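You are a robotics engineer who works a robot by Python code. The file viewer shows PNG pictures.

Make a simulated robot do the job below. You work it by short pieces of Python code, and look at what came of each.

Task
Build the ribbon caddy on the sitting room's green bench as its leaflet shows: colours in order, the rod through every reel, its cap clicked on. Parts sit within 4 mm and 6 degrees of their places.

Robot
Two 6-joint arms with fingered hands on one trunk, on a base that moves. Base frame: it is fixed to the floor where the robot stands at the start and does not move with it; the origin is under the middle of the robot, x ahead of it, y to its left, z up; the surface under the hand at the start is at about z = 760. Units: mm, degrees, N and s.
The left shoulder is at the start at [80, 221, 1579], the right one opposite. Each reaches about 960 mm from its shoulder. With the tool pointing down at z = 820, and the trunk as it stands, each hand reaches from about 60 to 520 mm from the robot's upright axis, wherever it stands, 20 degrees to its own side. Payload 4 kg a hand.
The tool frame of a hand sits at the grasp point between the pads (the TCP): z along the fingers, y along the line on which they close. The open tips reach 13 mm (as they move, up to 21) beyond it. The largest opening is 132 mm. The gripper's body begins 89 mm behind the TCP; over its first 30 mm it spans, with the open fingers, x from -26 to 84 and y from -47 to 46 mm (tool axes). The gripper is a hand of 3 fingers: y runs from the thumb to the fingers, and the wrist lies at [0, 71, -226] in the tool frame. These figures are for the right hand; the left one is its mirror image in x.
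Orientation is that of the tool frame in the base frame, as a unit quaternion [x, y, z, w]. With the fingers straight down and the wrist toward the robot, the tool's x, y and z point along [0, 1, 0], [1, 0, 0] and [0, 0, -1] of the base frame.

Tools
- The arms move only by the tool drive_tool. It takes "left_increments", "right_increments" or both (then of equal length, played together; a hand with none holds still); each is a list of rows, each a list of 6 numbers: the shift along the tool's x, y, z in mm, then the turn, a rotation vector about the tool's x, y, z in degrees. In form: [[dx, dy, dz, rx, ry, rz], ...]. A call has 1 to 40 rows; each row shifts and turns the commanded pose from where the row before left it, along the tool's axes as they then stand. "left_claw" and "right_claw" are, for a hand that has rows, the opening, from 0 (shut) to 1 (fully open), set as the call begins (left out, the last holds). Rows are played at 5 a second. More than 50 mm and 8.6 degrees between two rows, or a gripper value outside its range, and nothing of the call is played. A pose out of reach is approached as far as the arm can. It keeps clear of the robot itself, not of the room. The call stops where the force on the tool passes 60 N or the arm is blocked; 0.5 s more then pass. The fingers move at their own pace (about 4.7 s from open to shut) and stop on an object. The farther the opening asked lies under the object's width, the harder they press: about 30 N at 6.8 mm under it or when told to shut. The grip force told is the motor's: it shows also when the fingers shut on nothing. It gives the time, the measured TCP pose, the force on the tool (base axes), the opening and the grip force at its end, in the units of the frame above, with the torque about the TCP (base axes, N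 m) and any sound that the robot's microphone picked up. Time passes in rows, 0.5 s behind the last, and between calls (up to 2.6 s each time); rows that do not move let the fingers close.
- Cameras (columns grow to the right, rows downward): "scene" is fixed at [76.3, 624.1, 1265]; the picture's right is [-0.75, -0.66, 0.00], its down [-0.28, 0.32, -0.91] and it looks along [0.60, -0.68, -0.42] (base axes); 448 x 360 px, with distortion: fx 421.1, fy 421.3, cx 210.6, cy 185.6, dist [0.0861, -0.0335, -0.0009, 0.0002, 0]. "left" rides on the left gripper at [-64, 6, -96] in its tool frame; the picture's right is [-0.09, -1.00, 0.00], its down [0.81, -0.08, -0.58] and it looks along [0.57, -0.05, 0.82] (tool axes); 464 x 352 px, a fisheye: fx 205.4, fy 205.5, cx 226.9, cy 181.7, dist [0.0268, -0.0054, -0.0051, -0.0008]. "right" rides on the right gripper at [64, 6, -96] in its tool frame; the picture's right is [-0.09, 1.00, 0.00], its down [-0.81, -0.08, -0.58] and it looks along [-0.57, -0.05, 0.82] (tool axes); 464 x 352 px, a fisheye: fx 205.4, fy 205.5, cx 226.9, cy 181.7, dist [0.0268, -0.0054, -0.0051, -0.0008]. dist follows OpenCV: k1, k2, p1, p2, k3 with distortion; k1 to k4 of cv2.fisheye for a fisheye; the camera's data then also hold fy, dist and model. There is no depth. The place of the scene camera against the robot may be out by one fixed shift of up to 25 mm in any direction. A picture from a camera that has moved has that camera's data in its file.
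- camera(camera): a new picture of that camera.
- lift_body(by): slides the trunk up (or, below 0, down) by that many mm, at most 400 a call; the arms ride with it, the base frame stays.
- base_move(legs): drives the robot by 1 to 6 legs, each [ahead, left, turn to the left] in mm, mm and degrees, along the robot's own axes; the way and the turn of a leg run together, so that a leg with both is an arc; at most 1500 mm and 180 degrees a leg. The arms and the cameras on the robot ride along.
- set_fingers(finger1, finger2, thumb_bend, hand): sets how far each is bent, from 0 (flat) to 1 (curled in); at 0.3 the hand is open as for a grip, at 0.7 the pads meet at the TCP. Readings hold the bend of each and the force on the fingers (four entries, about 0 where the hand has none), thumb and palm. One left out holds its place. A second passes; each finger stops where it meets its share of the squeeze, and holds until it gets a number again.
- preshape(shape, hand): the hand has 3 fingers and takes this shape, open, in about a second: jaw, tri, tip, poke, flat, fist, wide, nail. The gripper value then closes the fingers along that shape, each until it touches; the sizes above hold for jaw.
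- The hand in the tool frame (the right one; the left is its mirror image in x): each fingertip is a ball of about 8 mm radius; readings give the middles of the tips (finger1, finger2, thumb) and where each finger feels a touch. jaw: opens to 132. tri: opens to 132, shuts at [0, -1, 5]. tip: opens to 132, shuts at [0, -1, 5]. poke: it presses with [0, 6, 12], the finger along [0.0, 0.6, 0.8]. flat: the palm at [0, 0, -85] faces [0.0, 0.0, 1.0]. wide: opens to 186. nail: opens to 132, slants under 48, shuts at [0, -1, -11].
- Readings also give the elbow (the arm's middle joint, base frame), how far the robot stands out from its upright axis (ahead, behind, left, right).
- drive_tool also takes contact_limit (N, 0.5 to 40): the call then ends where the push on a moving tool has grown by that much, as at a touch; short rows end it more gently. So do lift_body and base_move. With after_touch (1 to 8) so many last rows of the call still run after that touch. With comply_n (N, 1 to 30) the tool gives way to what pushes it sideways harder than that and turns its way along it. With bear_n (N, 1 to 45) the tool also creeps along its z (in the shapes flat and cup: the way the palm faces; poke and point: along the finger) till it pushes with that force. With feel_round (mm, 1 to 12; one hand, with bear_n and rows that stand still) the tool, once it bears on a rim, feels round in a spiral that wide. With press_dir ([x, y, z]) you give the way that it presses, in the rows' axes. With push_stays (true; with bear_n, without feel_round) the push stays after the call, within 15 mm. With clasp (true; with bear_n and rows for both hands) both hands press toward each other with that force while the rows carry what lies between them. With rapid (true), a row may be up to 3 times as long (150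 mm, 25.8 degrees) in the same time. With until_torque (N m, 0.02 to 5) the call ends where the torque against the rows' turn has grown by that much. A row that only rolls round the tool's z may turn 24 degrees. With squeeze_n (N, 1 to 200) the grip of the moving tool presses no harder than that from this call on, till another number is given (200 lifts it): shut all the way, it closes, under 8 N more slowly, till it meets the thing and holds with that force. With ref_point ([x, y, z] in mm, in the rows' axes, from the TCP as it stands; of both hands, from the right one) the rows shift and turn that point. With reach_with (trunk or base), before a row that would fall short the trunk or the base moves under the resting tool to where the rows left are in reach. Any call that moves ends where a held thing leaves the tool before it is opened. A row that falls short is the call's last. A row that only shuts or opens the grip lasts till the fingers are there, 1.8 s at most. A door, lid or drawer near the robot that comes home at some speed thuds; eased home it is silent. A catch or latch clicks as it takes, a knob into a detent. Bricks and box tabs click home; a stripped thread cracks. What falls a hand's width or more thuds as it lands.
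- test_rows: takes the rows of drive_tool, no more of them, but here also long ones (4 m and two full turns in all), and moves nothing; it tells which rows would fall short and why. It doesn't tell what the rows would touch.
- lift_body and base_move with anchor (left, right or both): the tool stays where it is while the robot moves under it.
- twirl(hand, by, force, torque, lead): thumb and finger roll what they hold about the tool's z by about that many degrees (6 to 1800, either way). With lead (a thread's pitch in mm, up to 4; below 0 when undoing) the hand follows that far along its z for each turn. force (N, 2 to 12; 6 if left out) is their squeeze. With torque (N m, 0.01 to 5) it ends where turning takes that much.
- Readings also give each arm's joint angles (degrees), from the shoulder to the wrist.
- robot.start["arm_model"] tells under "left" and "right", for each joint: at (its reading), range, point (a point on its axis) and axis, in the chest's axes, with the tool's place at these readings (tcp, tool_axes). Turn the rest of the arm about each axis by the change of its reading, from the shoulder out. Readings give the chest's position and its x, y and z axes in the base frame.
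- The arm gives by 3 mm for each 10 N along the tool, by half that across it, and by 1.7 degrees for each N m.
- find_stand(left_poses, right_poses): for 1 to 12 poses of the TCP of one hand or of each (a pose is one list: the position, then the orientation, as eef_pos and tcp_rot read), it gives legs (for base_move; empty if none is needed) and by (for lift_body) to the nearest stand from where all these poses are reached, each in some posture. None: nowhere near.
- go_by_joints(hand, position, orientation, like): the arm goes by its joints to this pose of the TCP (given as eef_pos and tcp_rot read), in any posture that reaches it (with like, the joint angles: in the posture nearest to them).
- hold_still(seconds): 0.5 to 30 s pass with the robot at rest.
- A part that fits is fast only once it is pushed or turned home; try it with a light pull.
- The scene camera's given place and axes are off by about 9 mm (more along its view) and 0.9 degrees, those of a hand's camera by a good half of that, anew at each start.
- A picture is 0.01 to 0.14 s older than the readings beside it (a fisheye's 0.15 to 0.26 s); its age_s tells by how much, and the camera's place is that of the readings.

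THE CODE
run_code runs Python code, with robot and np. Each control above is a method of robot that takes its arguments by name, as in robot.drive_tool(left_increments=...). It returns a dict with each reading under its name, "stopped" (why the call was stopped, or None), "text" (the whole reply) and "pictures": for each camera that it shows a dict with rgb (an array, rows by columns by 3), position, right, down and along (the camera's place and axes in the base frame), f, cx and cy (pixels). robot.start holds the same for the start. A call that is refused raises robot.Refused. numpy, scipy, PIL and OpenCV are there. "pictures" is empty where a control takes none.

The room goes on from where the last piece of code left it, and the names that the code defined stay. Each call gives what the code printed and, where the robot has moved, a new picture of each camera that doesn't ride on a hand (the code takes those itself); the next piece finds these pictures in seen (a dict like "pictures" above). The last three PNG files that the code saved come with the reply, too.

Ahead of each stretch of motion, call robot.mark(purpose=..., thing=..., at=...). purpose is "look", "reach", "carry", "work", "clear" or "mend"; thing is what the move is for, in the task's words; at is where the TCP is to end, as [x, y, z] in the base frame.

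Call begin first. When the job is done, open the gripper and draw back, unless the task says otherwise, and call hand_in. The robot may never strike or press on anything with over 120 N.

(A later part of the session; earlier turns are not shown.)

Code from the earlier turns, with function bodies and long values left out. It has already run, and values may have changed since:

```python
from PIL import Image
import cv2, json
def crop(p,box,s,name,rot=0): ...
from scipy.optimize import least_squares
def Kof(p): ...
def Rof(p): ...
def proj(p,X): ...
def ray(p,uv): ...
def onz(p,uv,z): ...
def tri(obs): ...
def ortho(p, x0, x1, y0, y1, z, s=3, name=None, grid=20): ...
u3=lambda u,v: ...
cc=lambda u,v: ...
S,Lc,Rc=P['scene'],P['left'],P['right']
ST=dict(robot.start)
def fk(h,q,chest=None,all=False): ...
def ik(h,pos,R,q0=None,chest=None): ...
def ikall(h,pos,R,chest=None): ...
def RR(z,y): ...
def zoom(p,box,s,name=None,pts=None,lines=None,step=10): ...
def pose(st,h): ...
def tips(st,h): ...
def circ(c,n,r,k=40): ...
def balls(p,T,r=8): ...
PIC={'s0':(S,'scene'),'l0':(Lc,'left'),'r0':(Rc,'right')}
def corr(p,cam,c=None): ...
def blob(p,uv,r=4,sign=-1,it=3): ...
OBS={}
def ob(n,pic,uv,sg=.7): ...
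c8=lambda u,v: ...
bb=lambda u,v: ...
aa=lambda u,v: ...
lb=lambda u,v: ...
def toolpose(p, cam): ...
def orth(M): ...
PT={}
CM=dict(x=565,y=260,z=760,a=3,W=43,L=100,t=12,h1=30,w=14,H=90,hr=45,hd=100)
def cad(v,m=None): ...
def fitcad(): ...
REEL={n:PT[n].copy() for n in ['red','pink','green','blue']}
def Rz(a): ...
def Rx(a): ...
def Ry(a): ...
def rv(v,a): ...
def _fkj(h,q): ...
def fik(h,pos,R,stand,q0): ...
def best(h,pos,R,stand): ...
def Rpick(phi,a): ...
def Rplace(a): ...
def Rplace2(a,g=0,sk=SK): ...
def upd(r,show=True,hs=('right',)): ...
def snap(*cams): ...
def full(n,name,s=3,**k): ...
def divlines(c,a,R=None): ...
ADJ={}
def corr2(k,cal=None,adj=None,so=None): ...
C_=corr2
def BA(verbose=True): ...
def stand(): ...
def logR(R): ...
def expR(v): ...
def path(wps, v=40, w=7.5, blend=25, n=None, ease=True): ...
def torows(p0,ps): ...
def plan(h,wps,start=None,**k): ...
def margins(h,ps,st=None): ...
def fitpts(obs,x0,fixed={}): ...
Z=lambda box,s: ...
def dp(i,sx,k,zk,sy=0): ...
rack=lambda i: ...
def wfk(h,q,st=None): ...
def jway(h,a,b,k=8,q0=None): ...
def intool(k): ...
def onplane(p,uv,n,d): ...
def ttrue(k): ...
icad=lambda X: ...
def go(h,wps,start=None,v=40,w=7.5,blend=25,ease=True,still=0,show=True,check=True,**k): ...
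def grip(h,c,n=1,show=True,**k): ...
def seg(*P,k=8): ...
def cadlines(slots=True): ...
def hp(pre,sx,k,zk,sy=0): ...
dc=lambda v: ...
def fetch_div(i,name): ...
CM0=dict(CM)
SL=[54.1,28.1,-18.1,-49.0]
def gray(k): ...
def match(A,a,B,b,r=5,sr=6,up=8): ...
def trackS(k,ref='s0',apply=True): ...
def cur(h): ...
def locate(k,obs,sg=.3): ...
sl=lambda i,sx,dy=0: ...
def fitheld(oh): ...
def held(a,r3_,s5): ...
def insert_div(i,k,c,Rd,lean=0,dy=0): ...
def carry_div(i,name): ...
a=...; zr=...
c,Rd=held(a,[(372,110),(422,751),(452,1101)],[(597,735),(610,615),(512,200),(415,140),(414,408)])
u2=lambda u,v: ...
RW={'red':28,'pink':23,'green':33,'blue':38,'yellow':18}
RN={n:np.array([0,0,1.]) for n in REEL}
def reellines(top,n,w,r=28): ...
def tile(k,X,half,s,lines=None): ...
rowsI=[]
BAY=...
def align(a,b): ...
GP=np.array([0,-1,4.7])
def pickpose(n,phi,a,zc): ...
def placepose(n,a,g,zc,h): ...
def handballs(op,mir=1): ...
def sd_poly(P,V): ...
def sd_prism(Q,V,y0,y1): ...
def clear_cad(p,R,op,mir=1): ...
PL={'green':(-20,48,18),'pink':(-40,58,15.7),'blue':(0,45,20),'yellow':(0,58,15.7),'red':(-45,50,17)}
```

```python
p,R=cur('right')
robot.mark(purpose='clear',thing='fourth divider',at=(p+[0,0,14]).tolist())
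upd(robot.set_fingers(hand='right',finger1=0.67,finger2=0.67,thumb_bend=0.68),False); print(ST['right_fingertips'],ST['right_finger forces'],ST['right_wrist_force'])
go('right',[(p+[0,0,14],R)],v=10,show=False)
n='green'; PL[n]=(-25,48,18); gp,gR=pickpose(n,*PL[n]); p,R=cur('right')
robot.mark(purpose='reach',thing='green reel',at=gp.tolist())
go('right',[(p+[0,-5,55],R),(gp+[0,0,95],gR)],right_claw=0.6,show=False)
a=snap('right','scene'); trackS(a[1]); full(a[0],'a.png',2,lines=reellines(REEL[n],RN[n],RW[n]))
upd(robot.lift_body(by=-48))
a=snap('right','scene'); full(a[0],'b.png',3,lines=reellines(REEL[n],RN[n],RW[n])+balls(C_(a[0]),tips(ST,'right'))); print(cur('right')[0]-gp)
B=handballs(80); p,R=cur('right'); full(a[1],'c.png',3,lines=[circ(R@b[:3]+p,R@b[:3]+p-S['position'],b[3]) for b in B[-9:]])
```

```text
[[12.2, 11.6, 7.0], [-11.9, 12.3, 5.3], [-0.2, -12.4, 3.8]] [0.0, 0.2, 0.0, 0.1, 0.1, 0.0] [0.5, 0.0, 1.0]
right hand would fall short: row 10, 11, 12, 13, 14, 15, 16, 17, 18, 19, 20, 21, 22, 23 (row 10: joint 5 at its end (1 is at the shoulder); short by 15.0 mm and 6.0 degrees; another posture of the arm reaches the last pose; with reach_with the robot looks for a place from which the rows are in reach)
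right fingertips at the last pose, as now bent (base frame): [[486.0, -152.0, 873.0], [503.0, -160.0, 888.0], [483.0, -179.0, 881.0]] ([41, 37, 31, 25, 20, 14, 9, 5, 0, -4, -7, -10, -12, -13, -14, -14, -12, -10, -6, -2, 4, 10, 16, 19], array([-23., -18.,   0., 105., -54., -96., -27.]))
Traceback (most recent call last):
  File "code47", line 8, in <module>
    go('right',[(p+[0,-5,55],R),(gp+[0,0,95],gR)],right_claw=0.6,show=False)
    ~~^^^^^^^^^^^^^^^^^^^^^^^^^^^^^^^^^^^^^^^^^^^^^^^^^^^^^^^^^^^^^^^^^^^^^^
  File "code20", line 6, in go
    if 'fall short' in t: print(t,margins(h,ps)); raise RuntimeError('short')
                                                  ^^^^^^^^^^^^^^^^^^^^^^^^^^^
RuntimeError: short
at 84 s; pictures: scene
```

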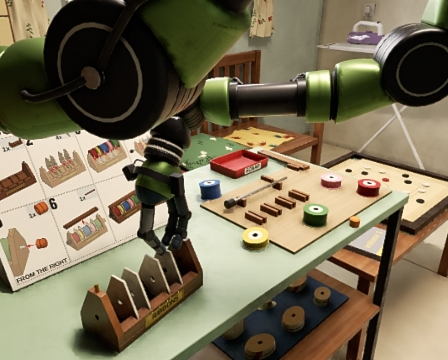

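```python
def jway(h,a,b,k=8,mix=1.0,q0=None,qb=None,st=None):
    st=stand() if st is None else st
    qa,_=fik(h,a[0],a[1],st,ST[h+'_joint angles'] if q0 is None else q0)
    q=best(h,b[0],b[1],st)[0] if qb is None else qb; out=[]
    for t in np.linspace(0,1,k+1)[1:-1]:
        p,R=wfk(h,qa+(q-qa)*t,st); out.append(((1-mix)*p+mix*(a[0]*(1-t)+b[0]*t),R))
    return out+[b]
p,R=cur('right'); A=(p+[0,-5,50],R); Bq=(gp+[0,0,95],gR)
for mix in (1,.5,0):
    W=[A]+jway('right',A,Bq,mix=mix); rows,ps=plan('right',W)
    print(mix,len(rows),margins('right',ps),[clear_cad(*q,80 if i>5 else 25)[0] for i,q in enumerate(ps[:12])]); print([w[0].round().tolist() for w in W])
```

```text
1 26 ([41, 37, 34, 32, 31, 29, 27, 26, 25, 24, 23, 22, 21, 20, 19, 19, 18, 18, 18, 18, 17, 18, 18, 18, 19, 19], array([-23., -18.,   0., 105., -54., -96., -27.])) [12.0, 29.0, 35.8, 37.2, 33.9, 33.5, 36.5, 39.4, 50.0, 65.5, 83.3, 93.4]
[[565.0, 208.0, 909.0], [555.0, 161.0, 906.0], [545.0, 114.0, 903.0], [535.0, 67.0, 900.0], [525.0, 21.0, 897.0], [515.0, -26.0, 894.0], [505.0, -73.0, 891.0], [495.0, -120.0, 888.0], [485.0, -167.0, 885.0]]
0.5 26 ([41, 37, 34, 33, 32, 31, 29, 29, 27, 26, 26, 25, 24, 24, 23, 22, 22, 21, 21, 20, 20, 20, 19, 19, 19, 19], array([-23., -18.,   0., 105., -54., -96., -27.])) [12.0, 28.6, 32.6, 29.0, 16.7, 15.6, 11.6, 21.8, 38.8, 57.1, 77.4, 76.9]
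[[565.0, 208.0, 909.0], [571.0, 153.0, 894.0], [573.0, 101.0, 886.0], [571.0, 53.0, 883.0], [563.0, 8.0, 882.0], [550.0, -34.0, 882.0], [533.0, -77.0, 882.0], [511.0, -121.0, 882.0], [485.0, -167.0, 885.0]]
0 26 ([41, 37, 35, 34, 34, 33, 32, 32, 31, 30, 29, 28, 28, 27, 26, 26, 25, 24, 23, 23, 22, 21, 20, 19, 19, 19], array([-23., -18.,   0., 105., -54., -96., -27.])) [12.0, 28.2, 28.5, 19.0, 5.4, 9.5, 2.3, 21.3, 39.9, 58.6, 62.1, 60.5]
[[565.0, 208.0, 909.0], [587.0, 145.0, 881.0], [601.0, 87.0, 869.0], [607.0, 38.0, 866.0], [601.0, -4.0, 867.0], [586.0, -43.0, 870.0], [561.0, -81.0, 872.0], [527.0, -122.0, 876.0], [485.0, -167.0, 885.0]]
at 84 s; pictures: none, as the robot has not moved
```

```python
robot.mark(purpose='reach',thing='green reel',at=gp.tolist())
go('right',[A]+jway('right',A,Bq),right_claw=0.6,w=8.3,v=45,show=False)
a=snap('right','scene'); trackS(a[1]); full(a[0],'a.png',2,lines=reellines(REEL[n],RN[n],RW[n]))
upd(robot.lift_body(by=-48))
a=snap('right','scene'); full(a[0],'b.png',3,lines=reellines(REEL[n],RN[n],RW[n])+balls(C_(a[0]),tips(ST,'right'))); print(cur('right')[0]-gp)
B=handballs(80); p,R=cur('right'); full(a[1],'c.png',3,lines=[circ(R@b[:3]+p,R@b[:3]+p-S['position'],b[3]) for b in B[-9:]])
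```

```text
pics ['r24', 's24']
caddy [564.7  263.08   4.36] 13 0.05
clock: 90.9
right_eef_pos: [485.8, -167.8, 838.2]
right_tcp_rot: [0.203, 0.911, -0.076, 0.35]
right_wrist_force: [-0.8, 0.1, -0.7]
right_ft_torque: [-0.02, 0.0, 0.01]
right_grip_width: 80.2
right_grasp_force: 0.1
right_bend: [0.46, 0.46, 0.45]
right_finger forces: [0.0, 0.1, 0.1, 0.0, 0.0, 0.0]
right_fingertips: [[12.8, 48.8, 4.1], [-12.7, 48.6, 5.6], [-0.5, -48.7, 4.7]]
right_joint angles: [-23.0, -18.3, 0.0, 105.1, -54.5, -95.8, -27.2]
robot x, y, heading: [62.0, 77.3, 0.0]
chest position: [62.3, 80.5, 1431.1]
pics ['r25', 's25']
[ 1.3  -1.43 47.16]
at 91 s; pictures: scene, a.png, b.png, c.png
```

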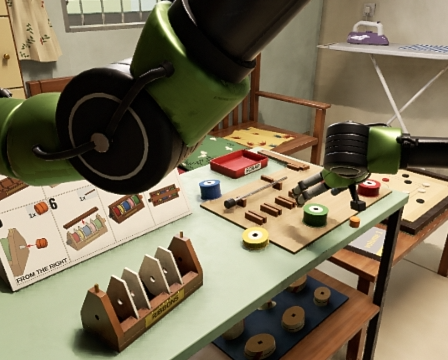

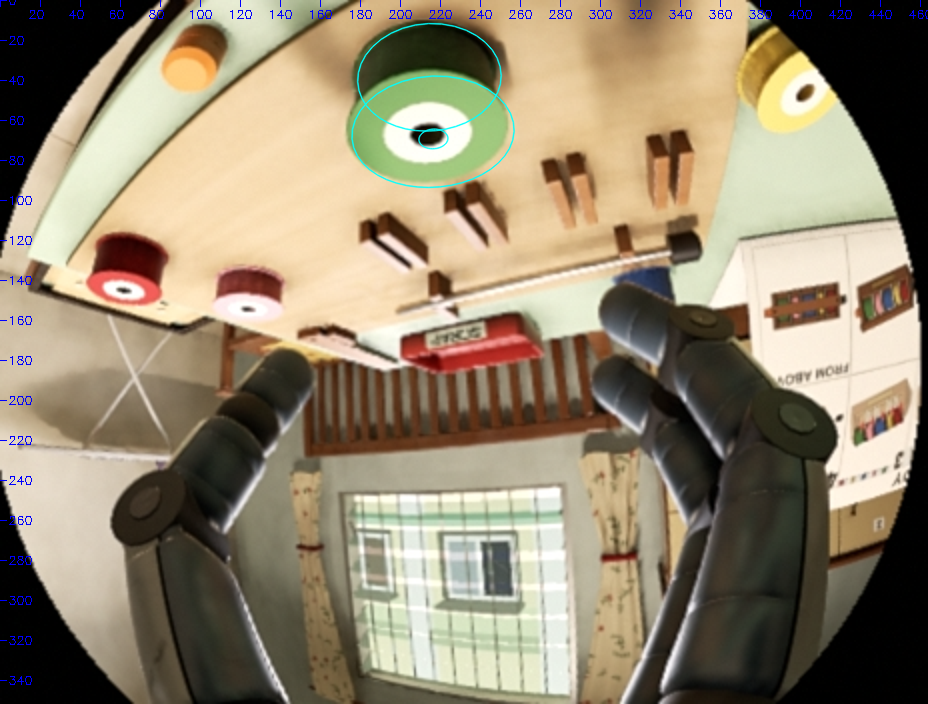

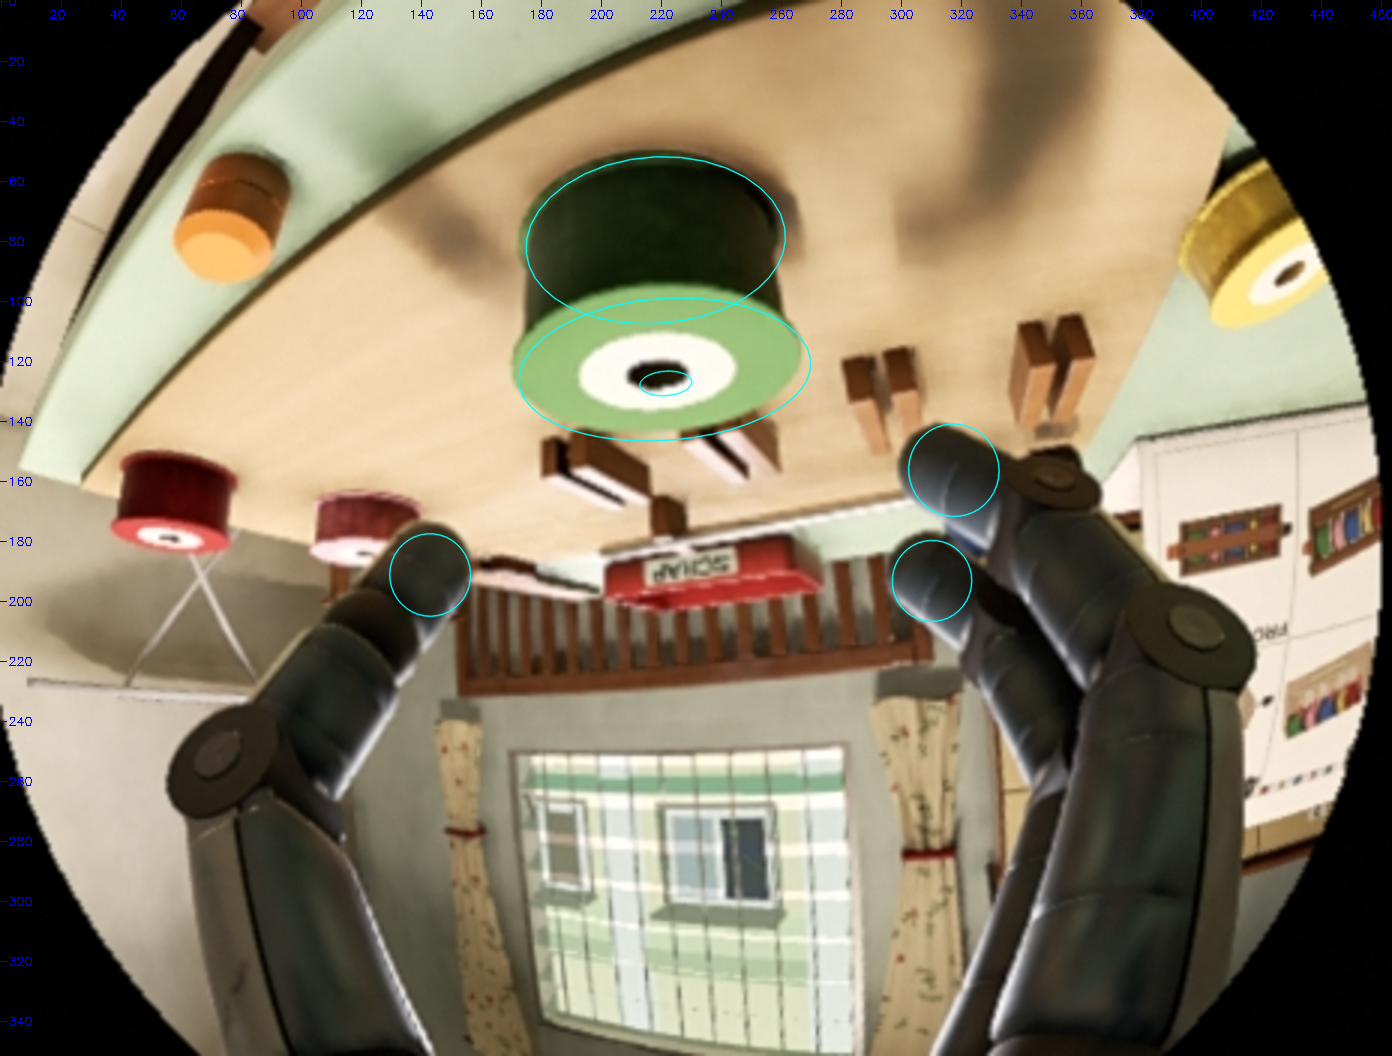

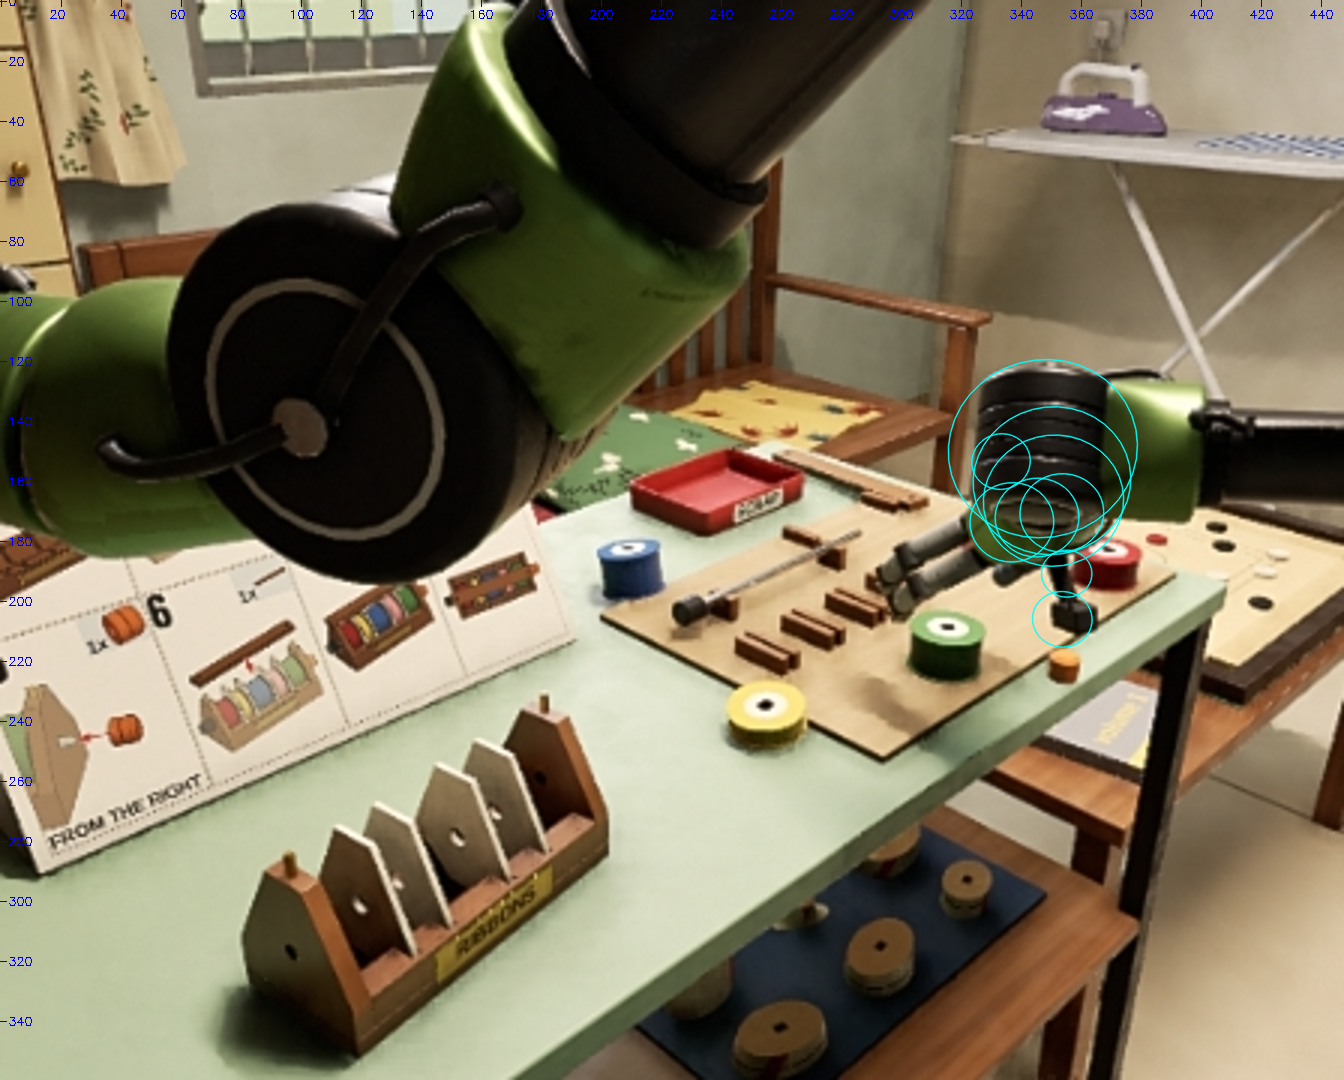

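```python
for nn,uv in [('green',(428,134)),('red',(124,290)),('pink',(247,309)),('yellow',(806,92))]: ob(nn,'r24',u2(*uv),.5)
for nn,uv in [('green',(658,374)),('red',(170,538)),('pink',(367,553)),('yellow',(1290,273))]: ob(nn,'r25',u3(*uv),.5)
ob('cap','r24',u2(187,74),.7); ob('cap','r25',u3(222,257),.7)
BA(False); print(ADJ['r24'],ADJ['r25'])
for nn in list(REEL)+['cap','bc','dowR','holeRo']: print(nn,PT[nn])
for nn in REEL: REEL[nn]=PT[nn].copy()
print(ttrue('r25')[0],cur('right')[0])
```

```text
scene [-7.46 -2.24 18.5  -0.37 -1.02 -0.21] +- [2.66 3.41 1.82 0.22 0.16 0.15]
left [-5.96  1.57 -8.08 -0.16 -0.01  0.38] +- [1.04 0.79 0.92 0.28 0.25 0.17]
right [ 1.23 -4.66  8.64  0.17 -0.26  0.43] +- [0.36 0.36 0.46 0.12 0.1  0.08]
rms 0.5367240545488208 {0: array([ 0.47, -0.84,  0.09]), 1: array([3.28, 3.48, 0.13])}
  out r3 red [-1.15 -0.72]
[ 0.58  0.2   0.44 -0.01  0.    0.05] [ 0.28  0.56 -0.38 -0.03  0.02 -0.03]
red [ 460.79 -393.12  796.37]
pink [ 554.44 -375.    790.35]
green [ 486.46 -169.13  800.75]
blue [ 761.73 -113.55  802.04]
yellow [539.69 -13.72 781.58]
cap [ 418.61 -226.76  777.89]
bc [455.24 -33.02 766.1 ]
dowR [571.25 166.81 860.52]
holeRo [571.54 160.37 804.85]
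[ 486.49 -167.82  837.17] [ 486.18 -167.98  837.34]
at 91 s; pictures: none, as the robot has not moved
```

```python
keep={k:CM[k] for k in 'xya'}; CM.update(CM0); fitcad(); CM0=dict(CM); CM.update(keep); trackS('s25')
gp,gR=pickpose(n,*PL[n])
go('right',[(gp,gR)],start=ttrue('r25'),v=16,right_claw=0.53,show=False); print(cur('right')[0]-gp,ST['right_wrist_force'])
grip('right',0,2,squeeze_n=10)
a=snap('right'); full(a[0],'a.png',3,lines=reellines(REEL[n],RN[n],RW[n]))
```

```text
{'x': 564.9, 'y': 259.6, 'z': 760.8, 'a': 4.0, 'W': 43.2, 'L': 99.3, 't': 11.6, 'h1': 31.2, 'w': 13.9, 'H': 87.5, 'hr': 44.2, 'hd': 99.8, 's0': 53.5, 's1': 28.0, 's2': -18.1, 's3': -49.0, 'sw': 39.7} 0.32693747126317896
caddy [564.52 263.33   4.36] 13 0.05
[ 0.39 -0.69  0.05] [-1.4, 0.0, -0.8]
clock: 93.7
right_eef_pos: [484.9, -167.8, 789.6]
right_tcp_rot: [0.203, 0.911, -0.076, 0.35]
right_wrist_force: [1.3, -0.3, 0.2]
right_mean force: [0.1, 0.06, -0.01]
right_ft_torque: [0.03, 0.0, -0.02]
right_grip_width: 50.0
right_grasp_force: 10.1
right_bend: [0.55, 0.55, 0.55]
right_finger forces: [5.2, 4.9, 0.0, 0.1, 9.8, 0.0]
right_fingertips: [[11.8, 33.7, 5.0], [-11.9, 32.6, 4.4], [0.1, -33.1, 4.3]]
right_touch: [[11.0, 27.3, 6.4], [-10.4, 27.2, 4.5], [0.1, -26.7, 2.9]]
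right_joint angles: [-23.3, -16.8, 0.0, 95.8, -54.0, -91.4, -20.6]
right joints allow a turn about the tool's z of: [210.0, -130.0]
robot x, y, heading: [62.0, 77.3, 0.0]
chest position: [62.5, 80.6, 1431.0]
pics ['r26']
at 94 s; pictures: scene, a.png
```

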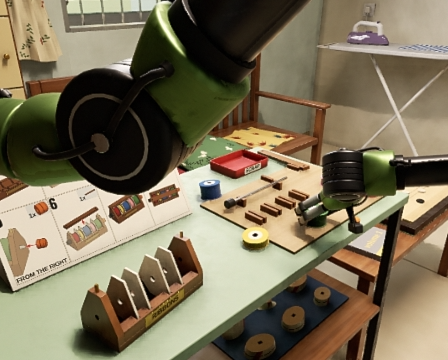

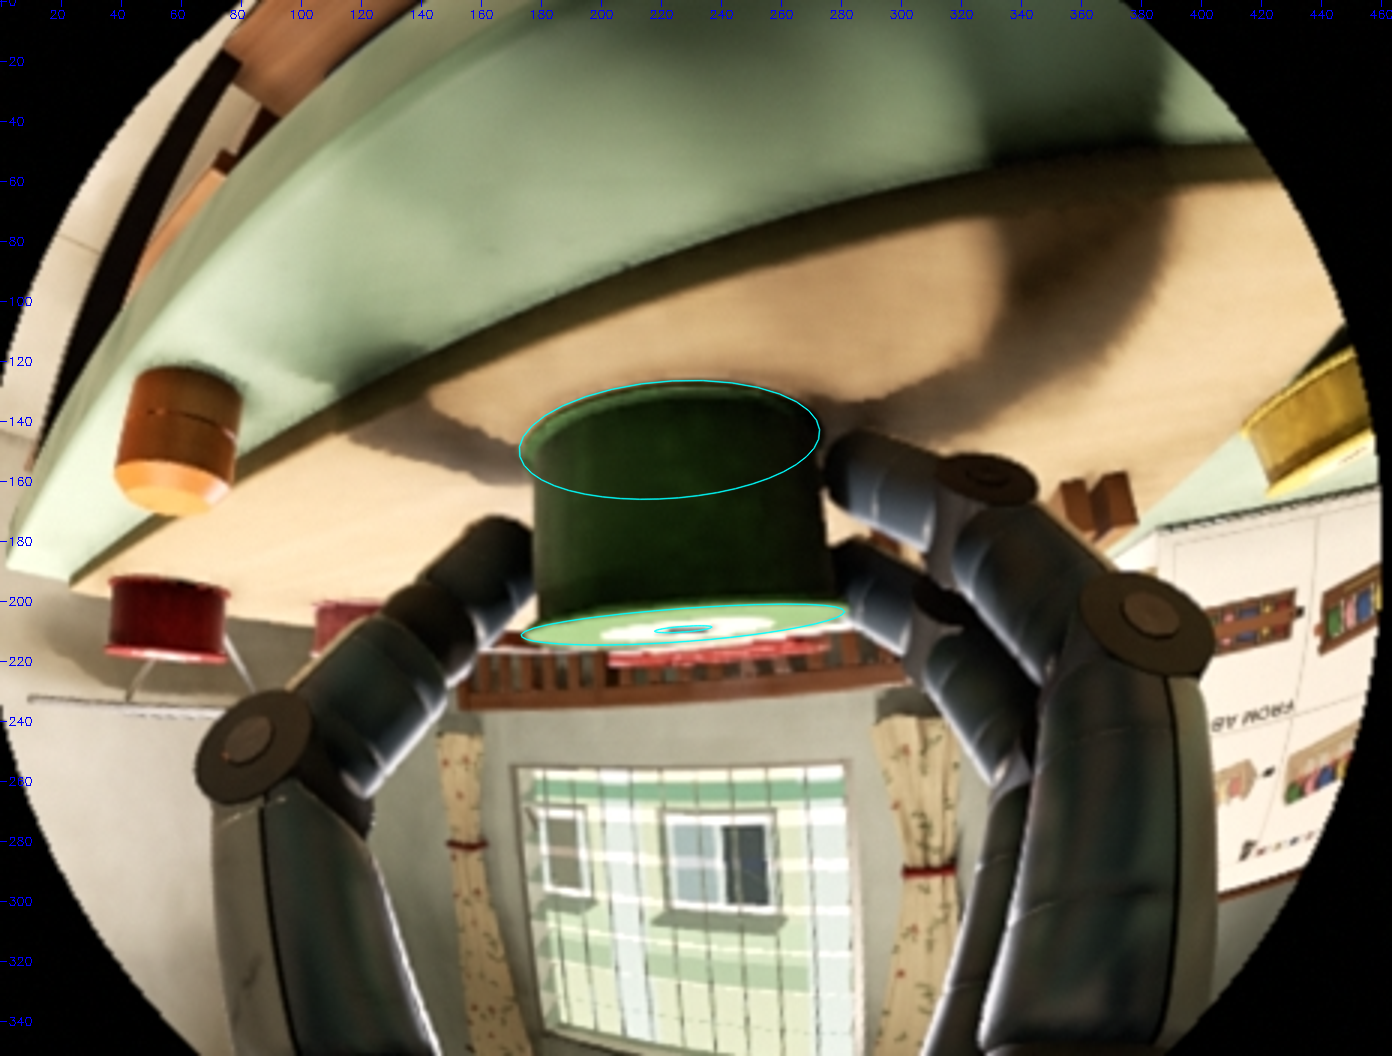

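```python
G_=14
def carry_reel(n,hh=78):
    phi,a_,zc=PL[n]; p,R=cur('right'); HT[n]=(R.T@(REEL[n]-p),R.T@RN[n])
    A=(p+[0,0,60],R); hp_,hR=placepose(n,a_,G_,zc,hh); B=(hp_+dc([0,-BAY[n]-130,100-hh]),hR); Cc=(hp_+dc([0,-8,100-hh]),hR)
    W=[A]+jway('right',A,B)+[Cc,(hp_,hR)]; rows,ps=plan('right',W,w=8.3,v=45,blend=20)
    cl=[clear_cad(*q,54)[0] for q in ps]; print(len(rows),margins('right',ps),min(cl))
    assert min(cl)>5
    robot.mark(purpose='carry',thing=n+' reel',at=placepose(n,a_,G_,zc,10)[0].tolist())
    go('right',W,w=8.3,v=45,blend=20)
    return look_reel(n)
def look_reel(n):
    a=snap('right','scene'); p,R=ttrue(a[0]); L=reellines(p+R@HT[n][0],R@HT[n][1],RW[n]); D=sum([divlines(cad([0,y,11.7]),CM['a']) for y in SL],[])
    zoom(C_(a[0]),(110,60,350,300),5,'a.png'); zoom(C_(a[0]),(110,60,350,300),5,'b.png',lines=L+cadlines(False)+D[::2]); zoom(C_(a[1]),(70,150,270,360),5,'c.png',lines=L); return a
HT={}
a=carry_reel('green')
```

```text
17 ([22, 19, 15, 10, 6, 1, -2, -5, -7, -8, -8, -7, -6, -4, 0, 3, 6], array([ -19.,   20.,    0.,   69.,   46., -109.,   -1.])) 25.9
right hand would fall short: row 7, 8, 9, 10, 11, 12, 13, 14 (row 7: joint 5 at its end (1 is at the shoulder); short by 13.0 mm and 4.0 degrees; another posture of the arm reaches the last pose; with reach_with the robot looks for a place from which the rows are in reach)
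right fingertips at the last pose, as now bent (base frame): [[601.0, 206.0, 898.0], [606.0, 190.0, 881.0], [539.0, 192.0, 874.0]] ([22, 19, 15, 10, 6, 1, -2, -5, -7, -8, -8, -7, -6, -4, 0, 3, 6], array([ -19.,   20.,    0.,   69.,   46., -109.,   -1.]))
Traceback (most recent call last):
  File "code52", line 16, in <module>
    a=carry_reel('green')
  File "code52", line 10, in carry_reel
    go('right',W,w=8.3,v=45,blend=20)
    ~~^^^^^^^^^^^^^^^^^^^^^^^^^^^^^^^
  File "code20", line 6, in go
    if 'fall short' in t: print(t,margins(h,ps)); raise RuntimeError('short')
                                                  ^^^^^^^^^^^^^^^^^^^^^^^^^^^
RuntimeError: short
at 94 s; pictures: scene
```

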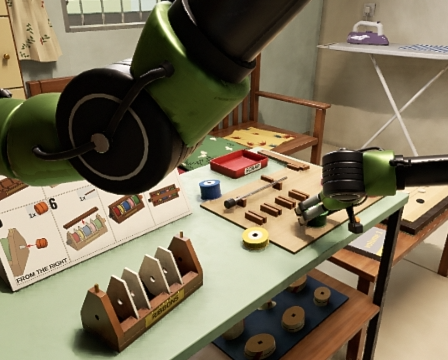

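```python
def transit(h,A,B,early=0,k=10,pre=True,post=[],q0=None):
    # early=+1: reach B's height early; -1: keep A's height long
    base=jway(h,A,B,k=k,q0=q0); ts=np.linspace(0,1,k+1)[1:]
    for bump in (0,4,8,12,16,22):
        W=[]
        for (p,R),t in zip(base,ts):
            p=np.array(p); s={0:t,1:1-(1-t)**2.5,-1:t**2.5}[early]; p[2]=A[0][2]+(B[0][2]-A[0][2])*s
            W.append((p,Ry(-bump*np.sin(np.pi*t))@R))
        W=([A] if pre else [])+W+post; rows,ps=plan(h,W,w=8.3,v=45,blend=20); m=margins(h,ps)[0]
        if min(m)>=2: break
    print('bump',bump,'rows',len(rows),'margin',min(m)); return W,ps
def carry_reel(n,hh=78):
    phi,a_,zc=PL[n]; p,R=cur('right'); HT[n]=(R.T@(REEL[n]-p),R.T@RN[n])
    A=(p+[0,0,55],R); hp_,hR=placepose(n,a_,G_,zc,hh); Cc=(hp_+dc([0,-4,97-hh]),hR)
    W,ps=transit('right',A,Cc,1,post=[(hp_,hR)])
    cl=[clear_cad(*q,54)[0] for q in ps]; print(min(cl),[icad(q[0]+q[1]@GP)[1:].round().tolist() for q in ps[-8:]])
    assert min(cl)>5
    robot.mark(purpose='carry',thing=n+' reel',at=placepose(n,a_,G_,zc,10)[0].tolist())
    go('right',W,w=8.3,v=45,blend=20)
    return look_reel(n)
a=carry_reel('green')
```

```text
bump 16 rows 17 margin 2
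25.6 [[-207.0, 135.0], [-182.0, 137.0], [-158.0, 139.0], [-135.0, 140.0], [-112.0, 140.0], [-90.0, 141.0], [-75.0, 137.0], [-71.0, 122.0]]
clock: 97.7
right_eef_pos: [570.9, 192.0, 886.6]
right_tcp_rot: [0.581, 0.7, 0.353, -0.218]
right_wrist_force: [0.5, -0.5, -1.4]
right_ft_torque: [0.0, 0.01, 0.0]
right_grip_width: 49.6
right_grasp_force: 10.0
right_bend: [0.55, 0.55, 0.55]
right_finger forces: [4.9, 4.8, 0.0, 0.0, 9.9, 0.1]
right_fingertips: [[12.6, 32.3, 4.9], [-11.9, 32.6, 4.4], [0.1, -33.1, 4.3]]
right_touch: [[10.3, 27.8, 6.4], [-10.2, 26.8, 3.7], [-0.3, -27.6, 3.0]]
right_joint angles: [-19.6, 19.3, 0.0, 71.1, 45.9, -109.6, 0.6]
right joints allow a turn about the tool's z of: [170.0, -170.0]
robot x, y, heading: [62.0, 77.3, 0.0]
chest position: [64.5, 80.1, 1430.9]
pics ['r27', 's27']
at 98 s; pictures: scene, a.png, b.png, c.png
```

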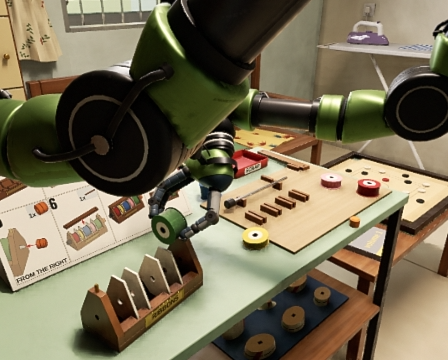

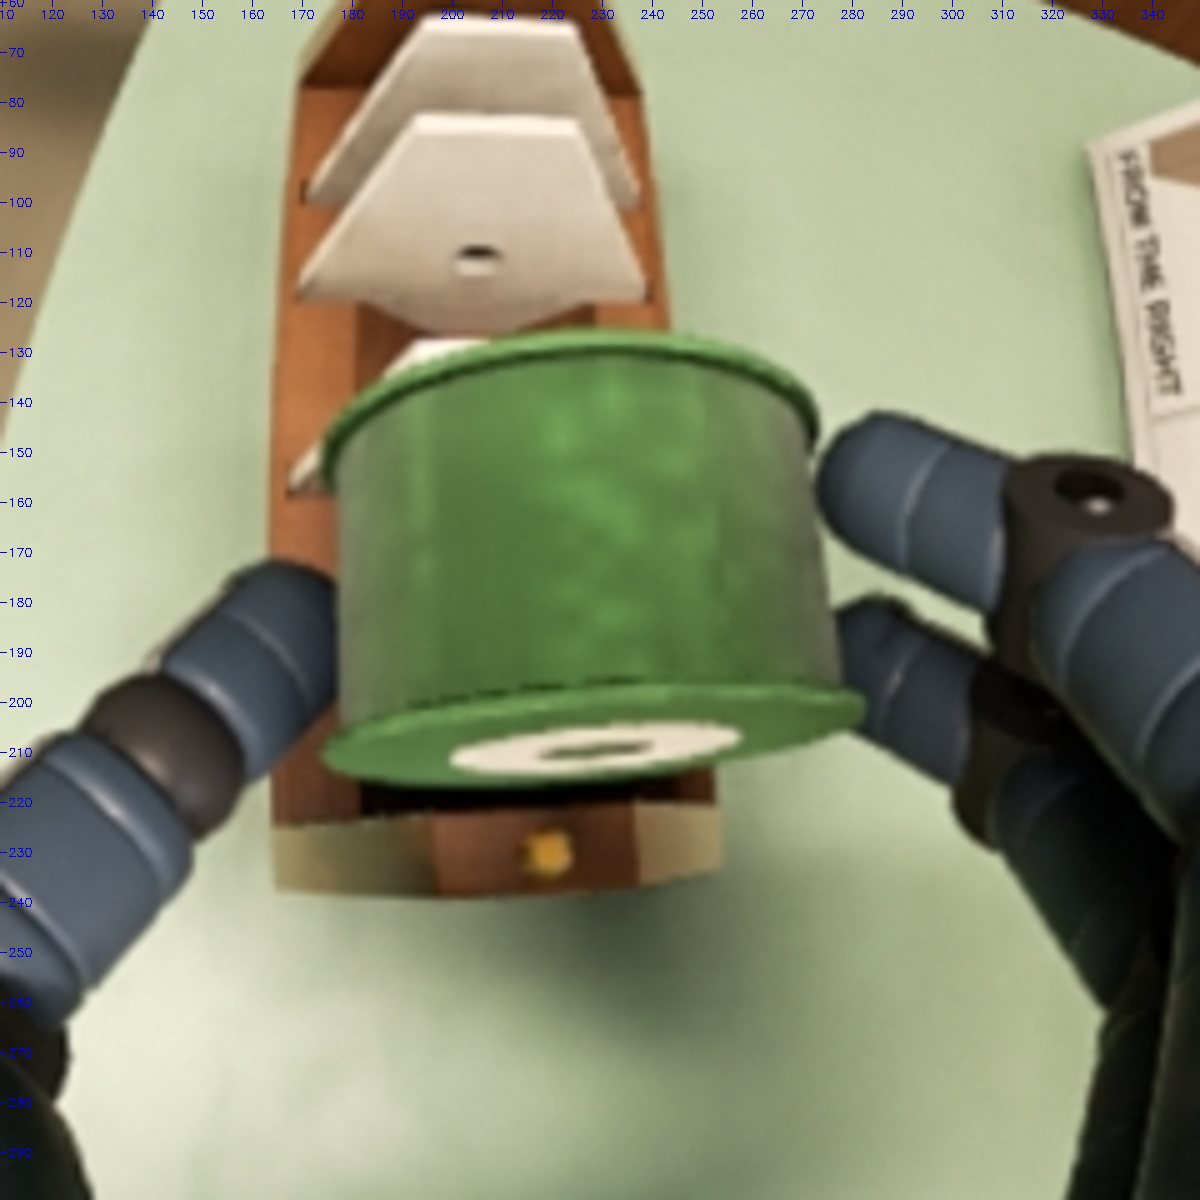

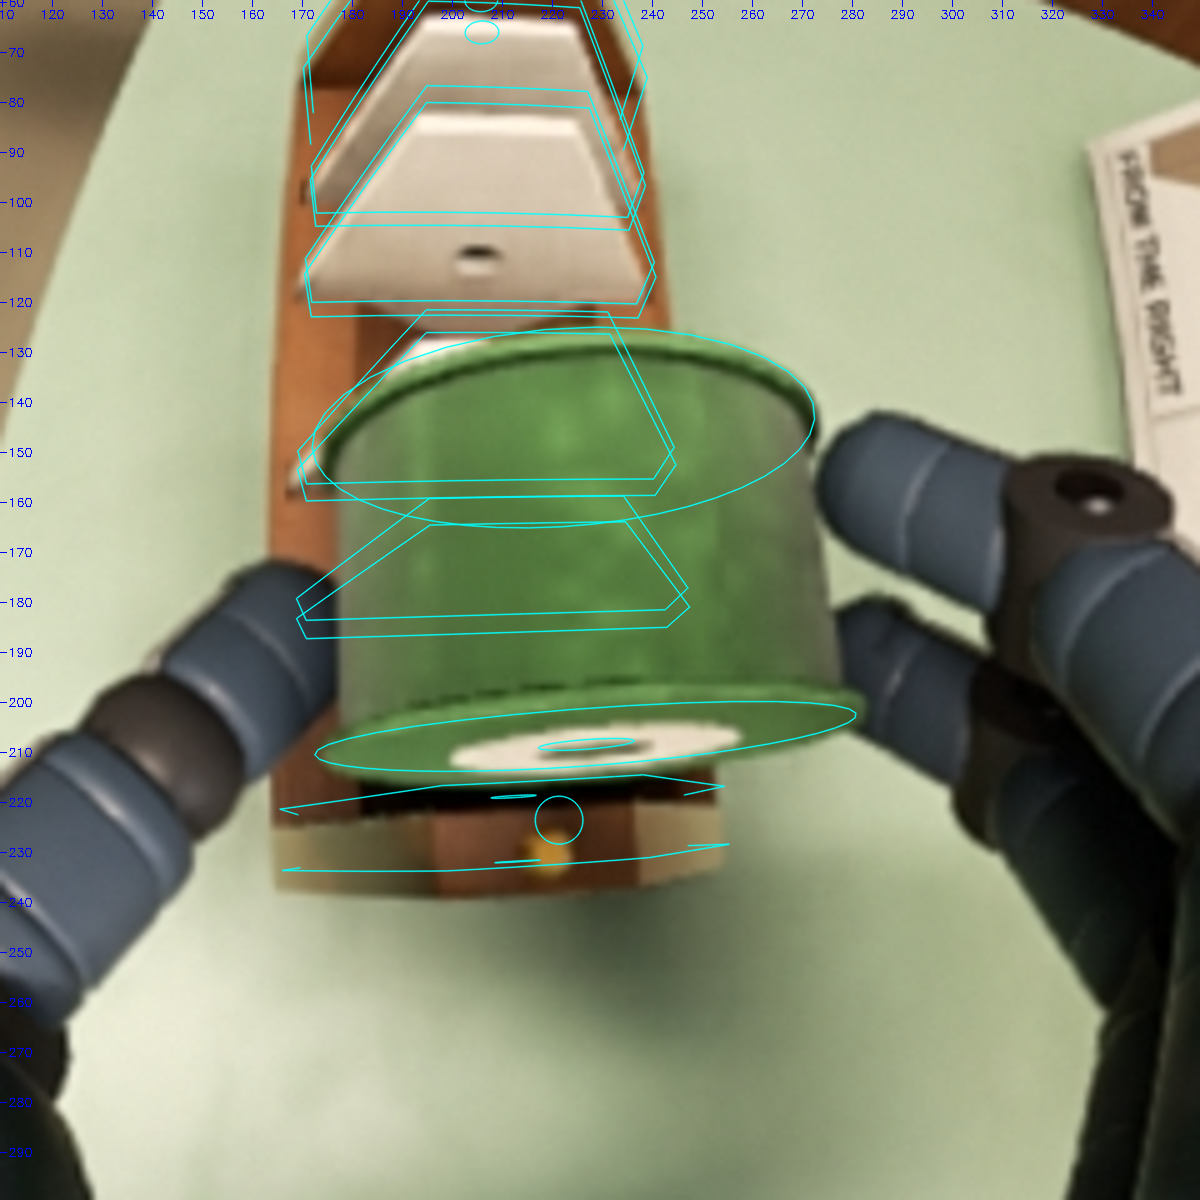

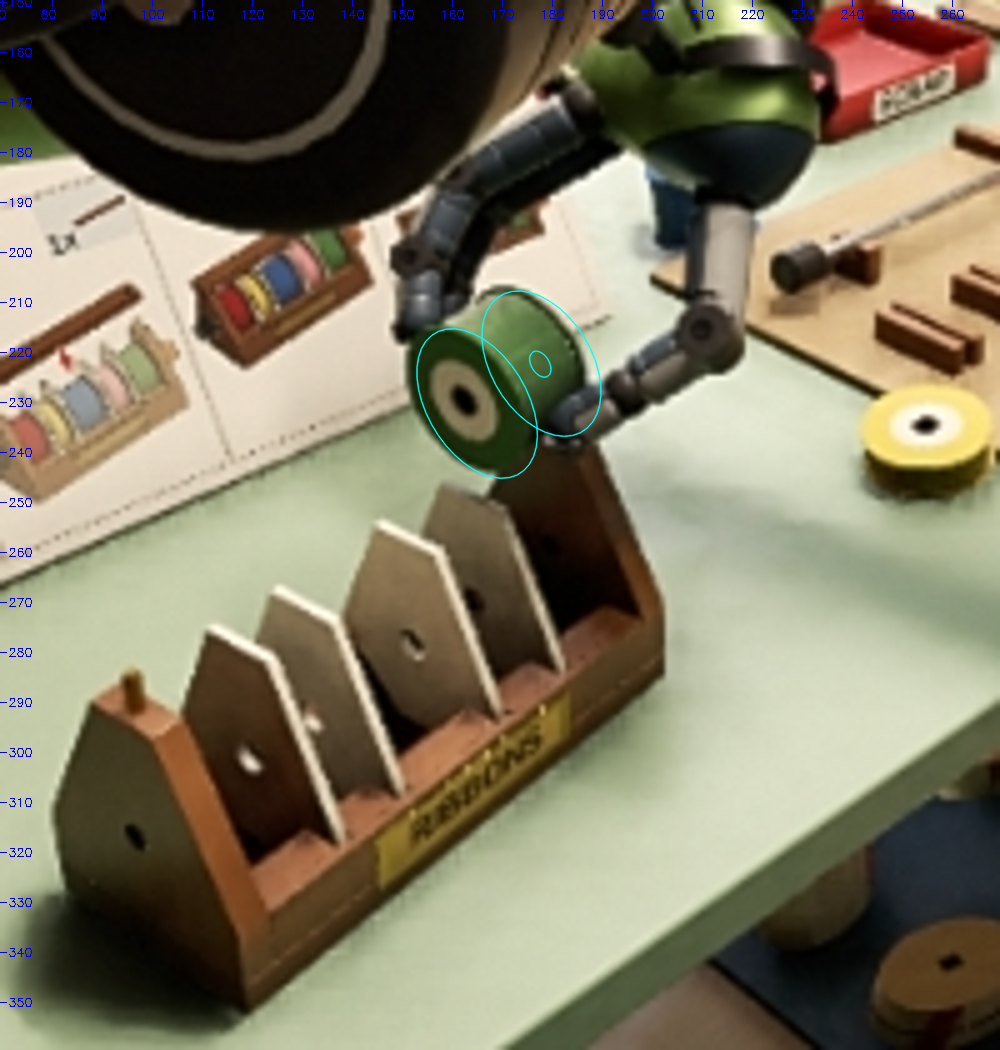

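```python
def locate(k,obs,sg=.4,pr=(3,.4)):
    f=lambda x:np.r_[np.concatenate([proj(corr2(k,adj=x),X)-uv for uv,X in obs])/sg,x/np.repeat(pr,3)]
    s=least_squares(f,np.zeros(6),loss='soft_l1'); ADJ[k]=s.x; print('adj',s.x,'res',(s.fun[:-6]*sg).round(1))
zr=Z((110,60),5); zs_=Z((70,150),5)
m=CM; W_,L_,t_,w_,H_,h1_=m['W'],m['L'],m['t'],m['w'],m['H'],m['h1']
locate('r27',[(zr(549,854),cad([0,-L_+t_/2,m['hd']])),(zr(271,828),cad([-W_,-L_+t_,h1_])),(zr(274,889),cad([-W_,-L_,h1_])),(zr(717,804),cad([W_,-L_+t_,h1_])),(zr(724,866),cad([W_,-L_,h1_])),(zr(439,899),cad([-w_,-L_,H_])),(zr(641,887),cad([w_,-L_,H_])),(zr(478,261),cad([0,SL[1]-2,m['hr']])),(zr(297,90),cad([-W_,L_-t_,h1_])),(zr(642,96),cad([W_,L_-t_,h1_]))])
def edgepts(k,P,sr=3,thr=6):
    c=C_(k); uv=proj(c,P); T=np.gradient(uv,axis=0); N=np.c_[T[:,1],-T[:,0]]; N/=np.linalg.norm(N,axis=1)[:,None]+1e-9
    s=np.arange(-sr-.5,sr+.51,.125); I=gray(k); out=[]
    Q=(uv[:,None]+s[None,:,None]*N[:,None]).astype(np.float32); V=cv2.remap(I,Q[...,0],Q[...,1],cv2.INTER_CUBIC)
    G=np.linalg.norm(V[:,8:]-V[:,:-8],axis=2); ss=s[4:-4]; Gw=G*np.exp(-.5*(ss/sr/.8)**2); j=Gw.argmax(1); ok=(G[np.arange(len(j)),j]>thr)&(j>0)&(j<len(ss)-1)
    return uv+ss[j][:,None]*N,N,ok
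def fit_reel(n,k,extra=[],r=28,it=4,free=True,sr0=3):
    p,R=ttrue(k); top0=p+R@HT[n][0]; n0=R@HT[n][1]; cam=C_(k); c0=top0-n0*RW[n]/2
    e1=cam['position']-c0; e1-=n0*(e1@n0); e1/=np.linalg.norm(e1); e2=np.cross(n0,e1); th=np.radians(np.linspace(-88,88,45))[:,None]
    def model(x):
        Q=expR(np.radians(x[3]*e1+x[4]*e2)); ring=r*(np.cos(th)*e1+np.sin(th)*e2)
        return [c0+x[:3]+(ring+s*n0*x[5]/2)@Q.T for s in(1,-1)],c0+x[:3],Q@n0
    x=np.r_[0,0,0,0,0,RW[n]]
    # where a face is seen, its silhouette is the far half of its rim
    sgn=[-1 if (cam['position']-(c0+s*n0*RW[n]/2))@(s*n0)>0 else 1 for s in(1,-1)]
    def rims(x):
        M,c,nn=model(x); return [c+s*nn*x[5]/2+g*(m_-(c+s*nn*x[5]/2)) for m_,s,g in zip(M,(1,-1),sgn)],c,nn
    for i in range(it):
        E=[edgepts(k,P,sr0 if i<2 else 1.5) for P in rims(x)[0]]
        def f(x):
            M,c,nn=rims(x); rr=[((proj(cam,P)-e[0])*e[1]).sum(1)[e[2]]/.5 for P,e in zip(M,E)]
            for kk,uv,s,sg in extra: rr.append((proj(C_(kk),c+s*nn*x[5]/2)-uv)/sg)
            return np.r_[np.concatenate(rr),(x[5]-RW[n])/(1 if free else .05),x[:3]/5,x[3:5]/8]
        s=least_squares(f,x,loss='soft_l1'); x=s.x
    M,c,nn=rims(x); print('reel',x,'rms',np.sqrt(np.mean(s.fun**2)).round(2),'centre',icad(c),'axis',nn@Rz(CM['a']),'bay',round(BAY[n],1))
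    HT[n]=(R.T@(c+nn*RW[n]/2-p),R.T@nn); D=sum([divlines(cad([0,y,11.7]),CM['a']) for y in SL],[])
    zoom(cam,(110,60,350,300),5,'b.png',lines=reellines(c+nn*x[5]/2,nn,x[5])+cadlines(False)+D[::2],pts=[q for e in E for q in e[0][e[2]]]); return c,nn
c,nn=fit_reel('green','r27',[('r27',zr(596,750),1,.3),('s27',blob(PIC['s27'][0],zs_(463,398),3),-1,.4)])
```

```text
adj [ 0.87 -3.36 -0.38  0.33  0.15 -0.02] res [ 0.1 -0.6  0.5  0.6  0.4  0.7 -0.1  0.8 -0.6 -0.1 -0.2  0.1 -0.3 -0.2  0.5 -0.  -0.  -0.9 -0.1 -0.2]
reel [ 1.03 -0.43 -0.65  0.49  0.4  33.57] rms 0.82 centre [  2.32 -66.54 122.58] axis [ 0.01 -1.    0.01] bay -69.4
at 98 s; pictures: b.png
```

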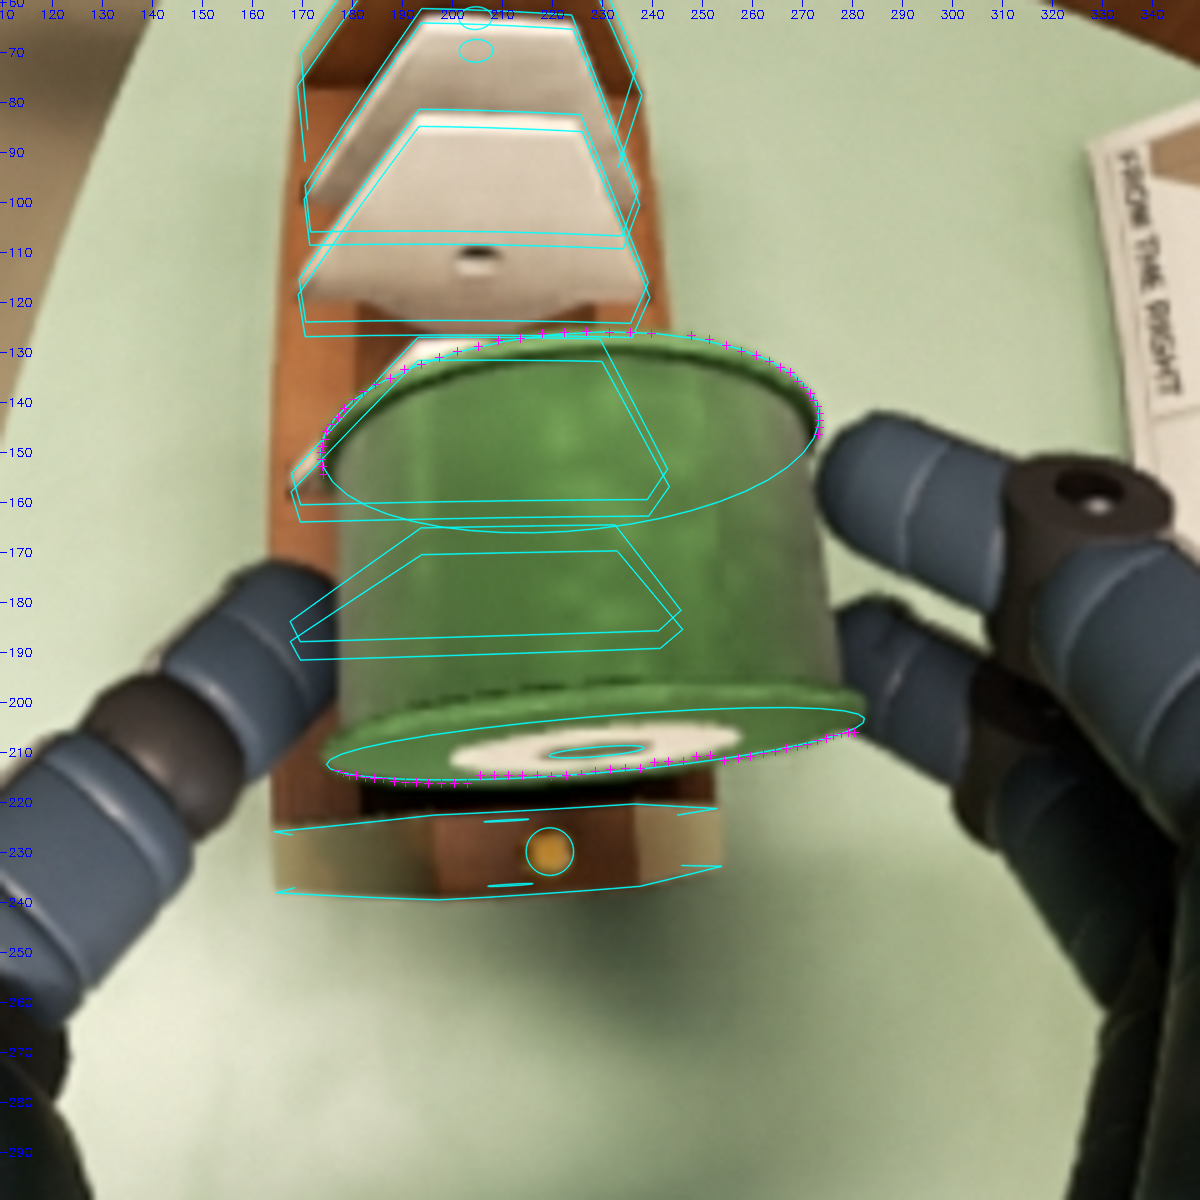

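```python
def lower_reel(n,k,c,nn,h,dy=0,lim=2):
    p,R=ttrue(k); Q=align(nn,dc([0,-1,0])); T=lambda z:(cad([0,BAY[n]+dy,z])+Q@(p-c),Q@R); z0=icad(c)[2]
    print('clear',clear_cad(*T(CM['hr']+h),52))
    go('right',[T(max(z0-2,min(z0,119))),T(CM['hr']+h)],start=(p,R),v=5,blend=1,contact_limit=lim)
    p2,R2=cur('right'); pr=toolpose(PIC[k][0],'right')[0]; print('reel centre',icad(p2+(p-pr)+R2@R.T@(c-p)))
    a=snap('right','scene'); trackS(a[1]); zoom(C_(a[0]),(110,60,350,300),4,'a.png'); zoom(C_(a[1]),(70,190,250,360),6,'c.png'); return a
a=lower_reel('green','r27',c,nn,6,dy=0.2)
```

```text
clear (-0.7, 'wall-1', [-12.0, 38.0, -1.0])
clock: 102.0
right_eef_pos: [568.6, 188.8, 814.1]
right_tcp_rot: [0.583, 0.696, 0.357, -0.219]
right_wrist_force: [0.5, 1.0, 1.0]
right_ft_torque: [0.0, -0.01, 0.01]
right_grip_width: 50.4
right_grasp_force: 9.5
right_bend: [0.55, 0.55, 0.55]
right_finger forces: [5.4, 5.9, 0.0, 0.0, 9.6, 0.0]
right_fingertips: [[12.6, 32.3, 4.9], [-11.9, 32.6, 4.4], [0.0, -34.1, 3.7]]
right_touch: [[11.4, 26.9, 4.7], [-11.8, 28.7, 1.3], [-0.7, -26.9, 3.4]]
right_joint angles: [-19.2, 21.4, 0.0, 55.2, 43.8, -99.7, -9.8]
right joints allow a turn about the tool's z of: [170.0, -160.0]
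robot x, y, heading: [62.0, 77.3, 0.0]
chest position: [64.8, 80.4, 1430.9]
stopped in row 17 (right hand): the force on the tool changed by as much as was asked; the commanded pose now lies on the row's line, as far along as the tool got
reel centre [  0.87 -66.48  51.  ]
pics ['r28', 's28']
caddy [564.4  263.29   4.3 ] 12 0.1
at 102 s; pictures: scene, a.png, c.png
```

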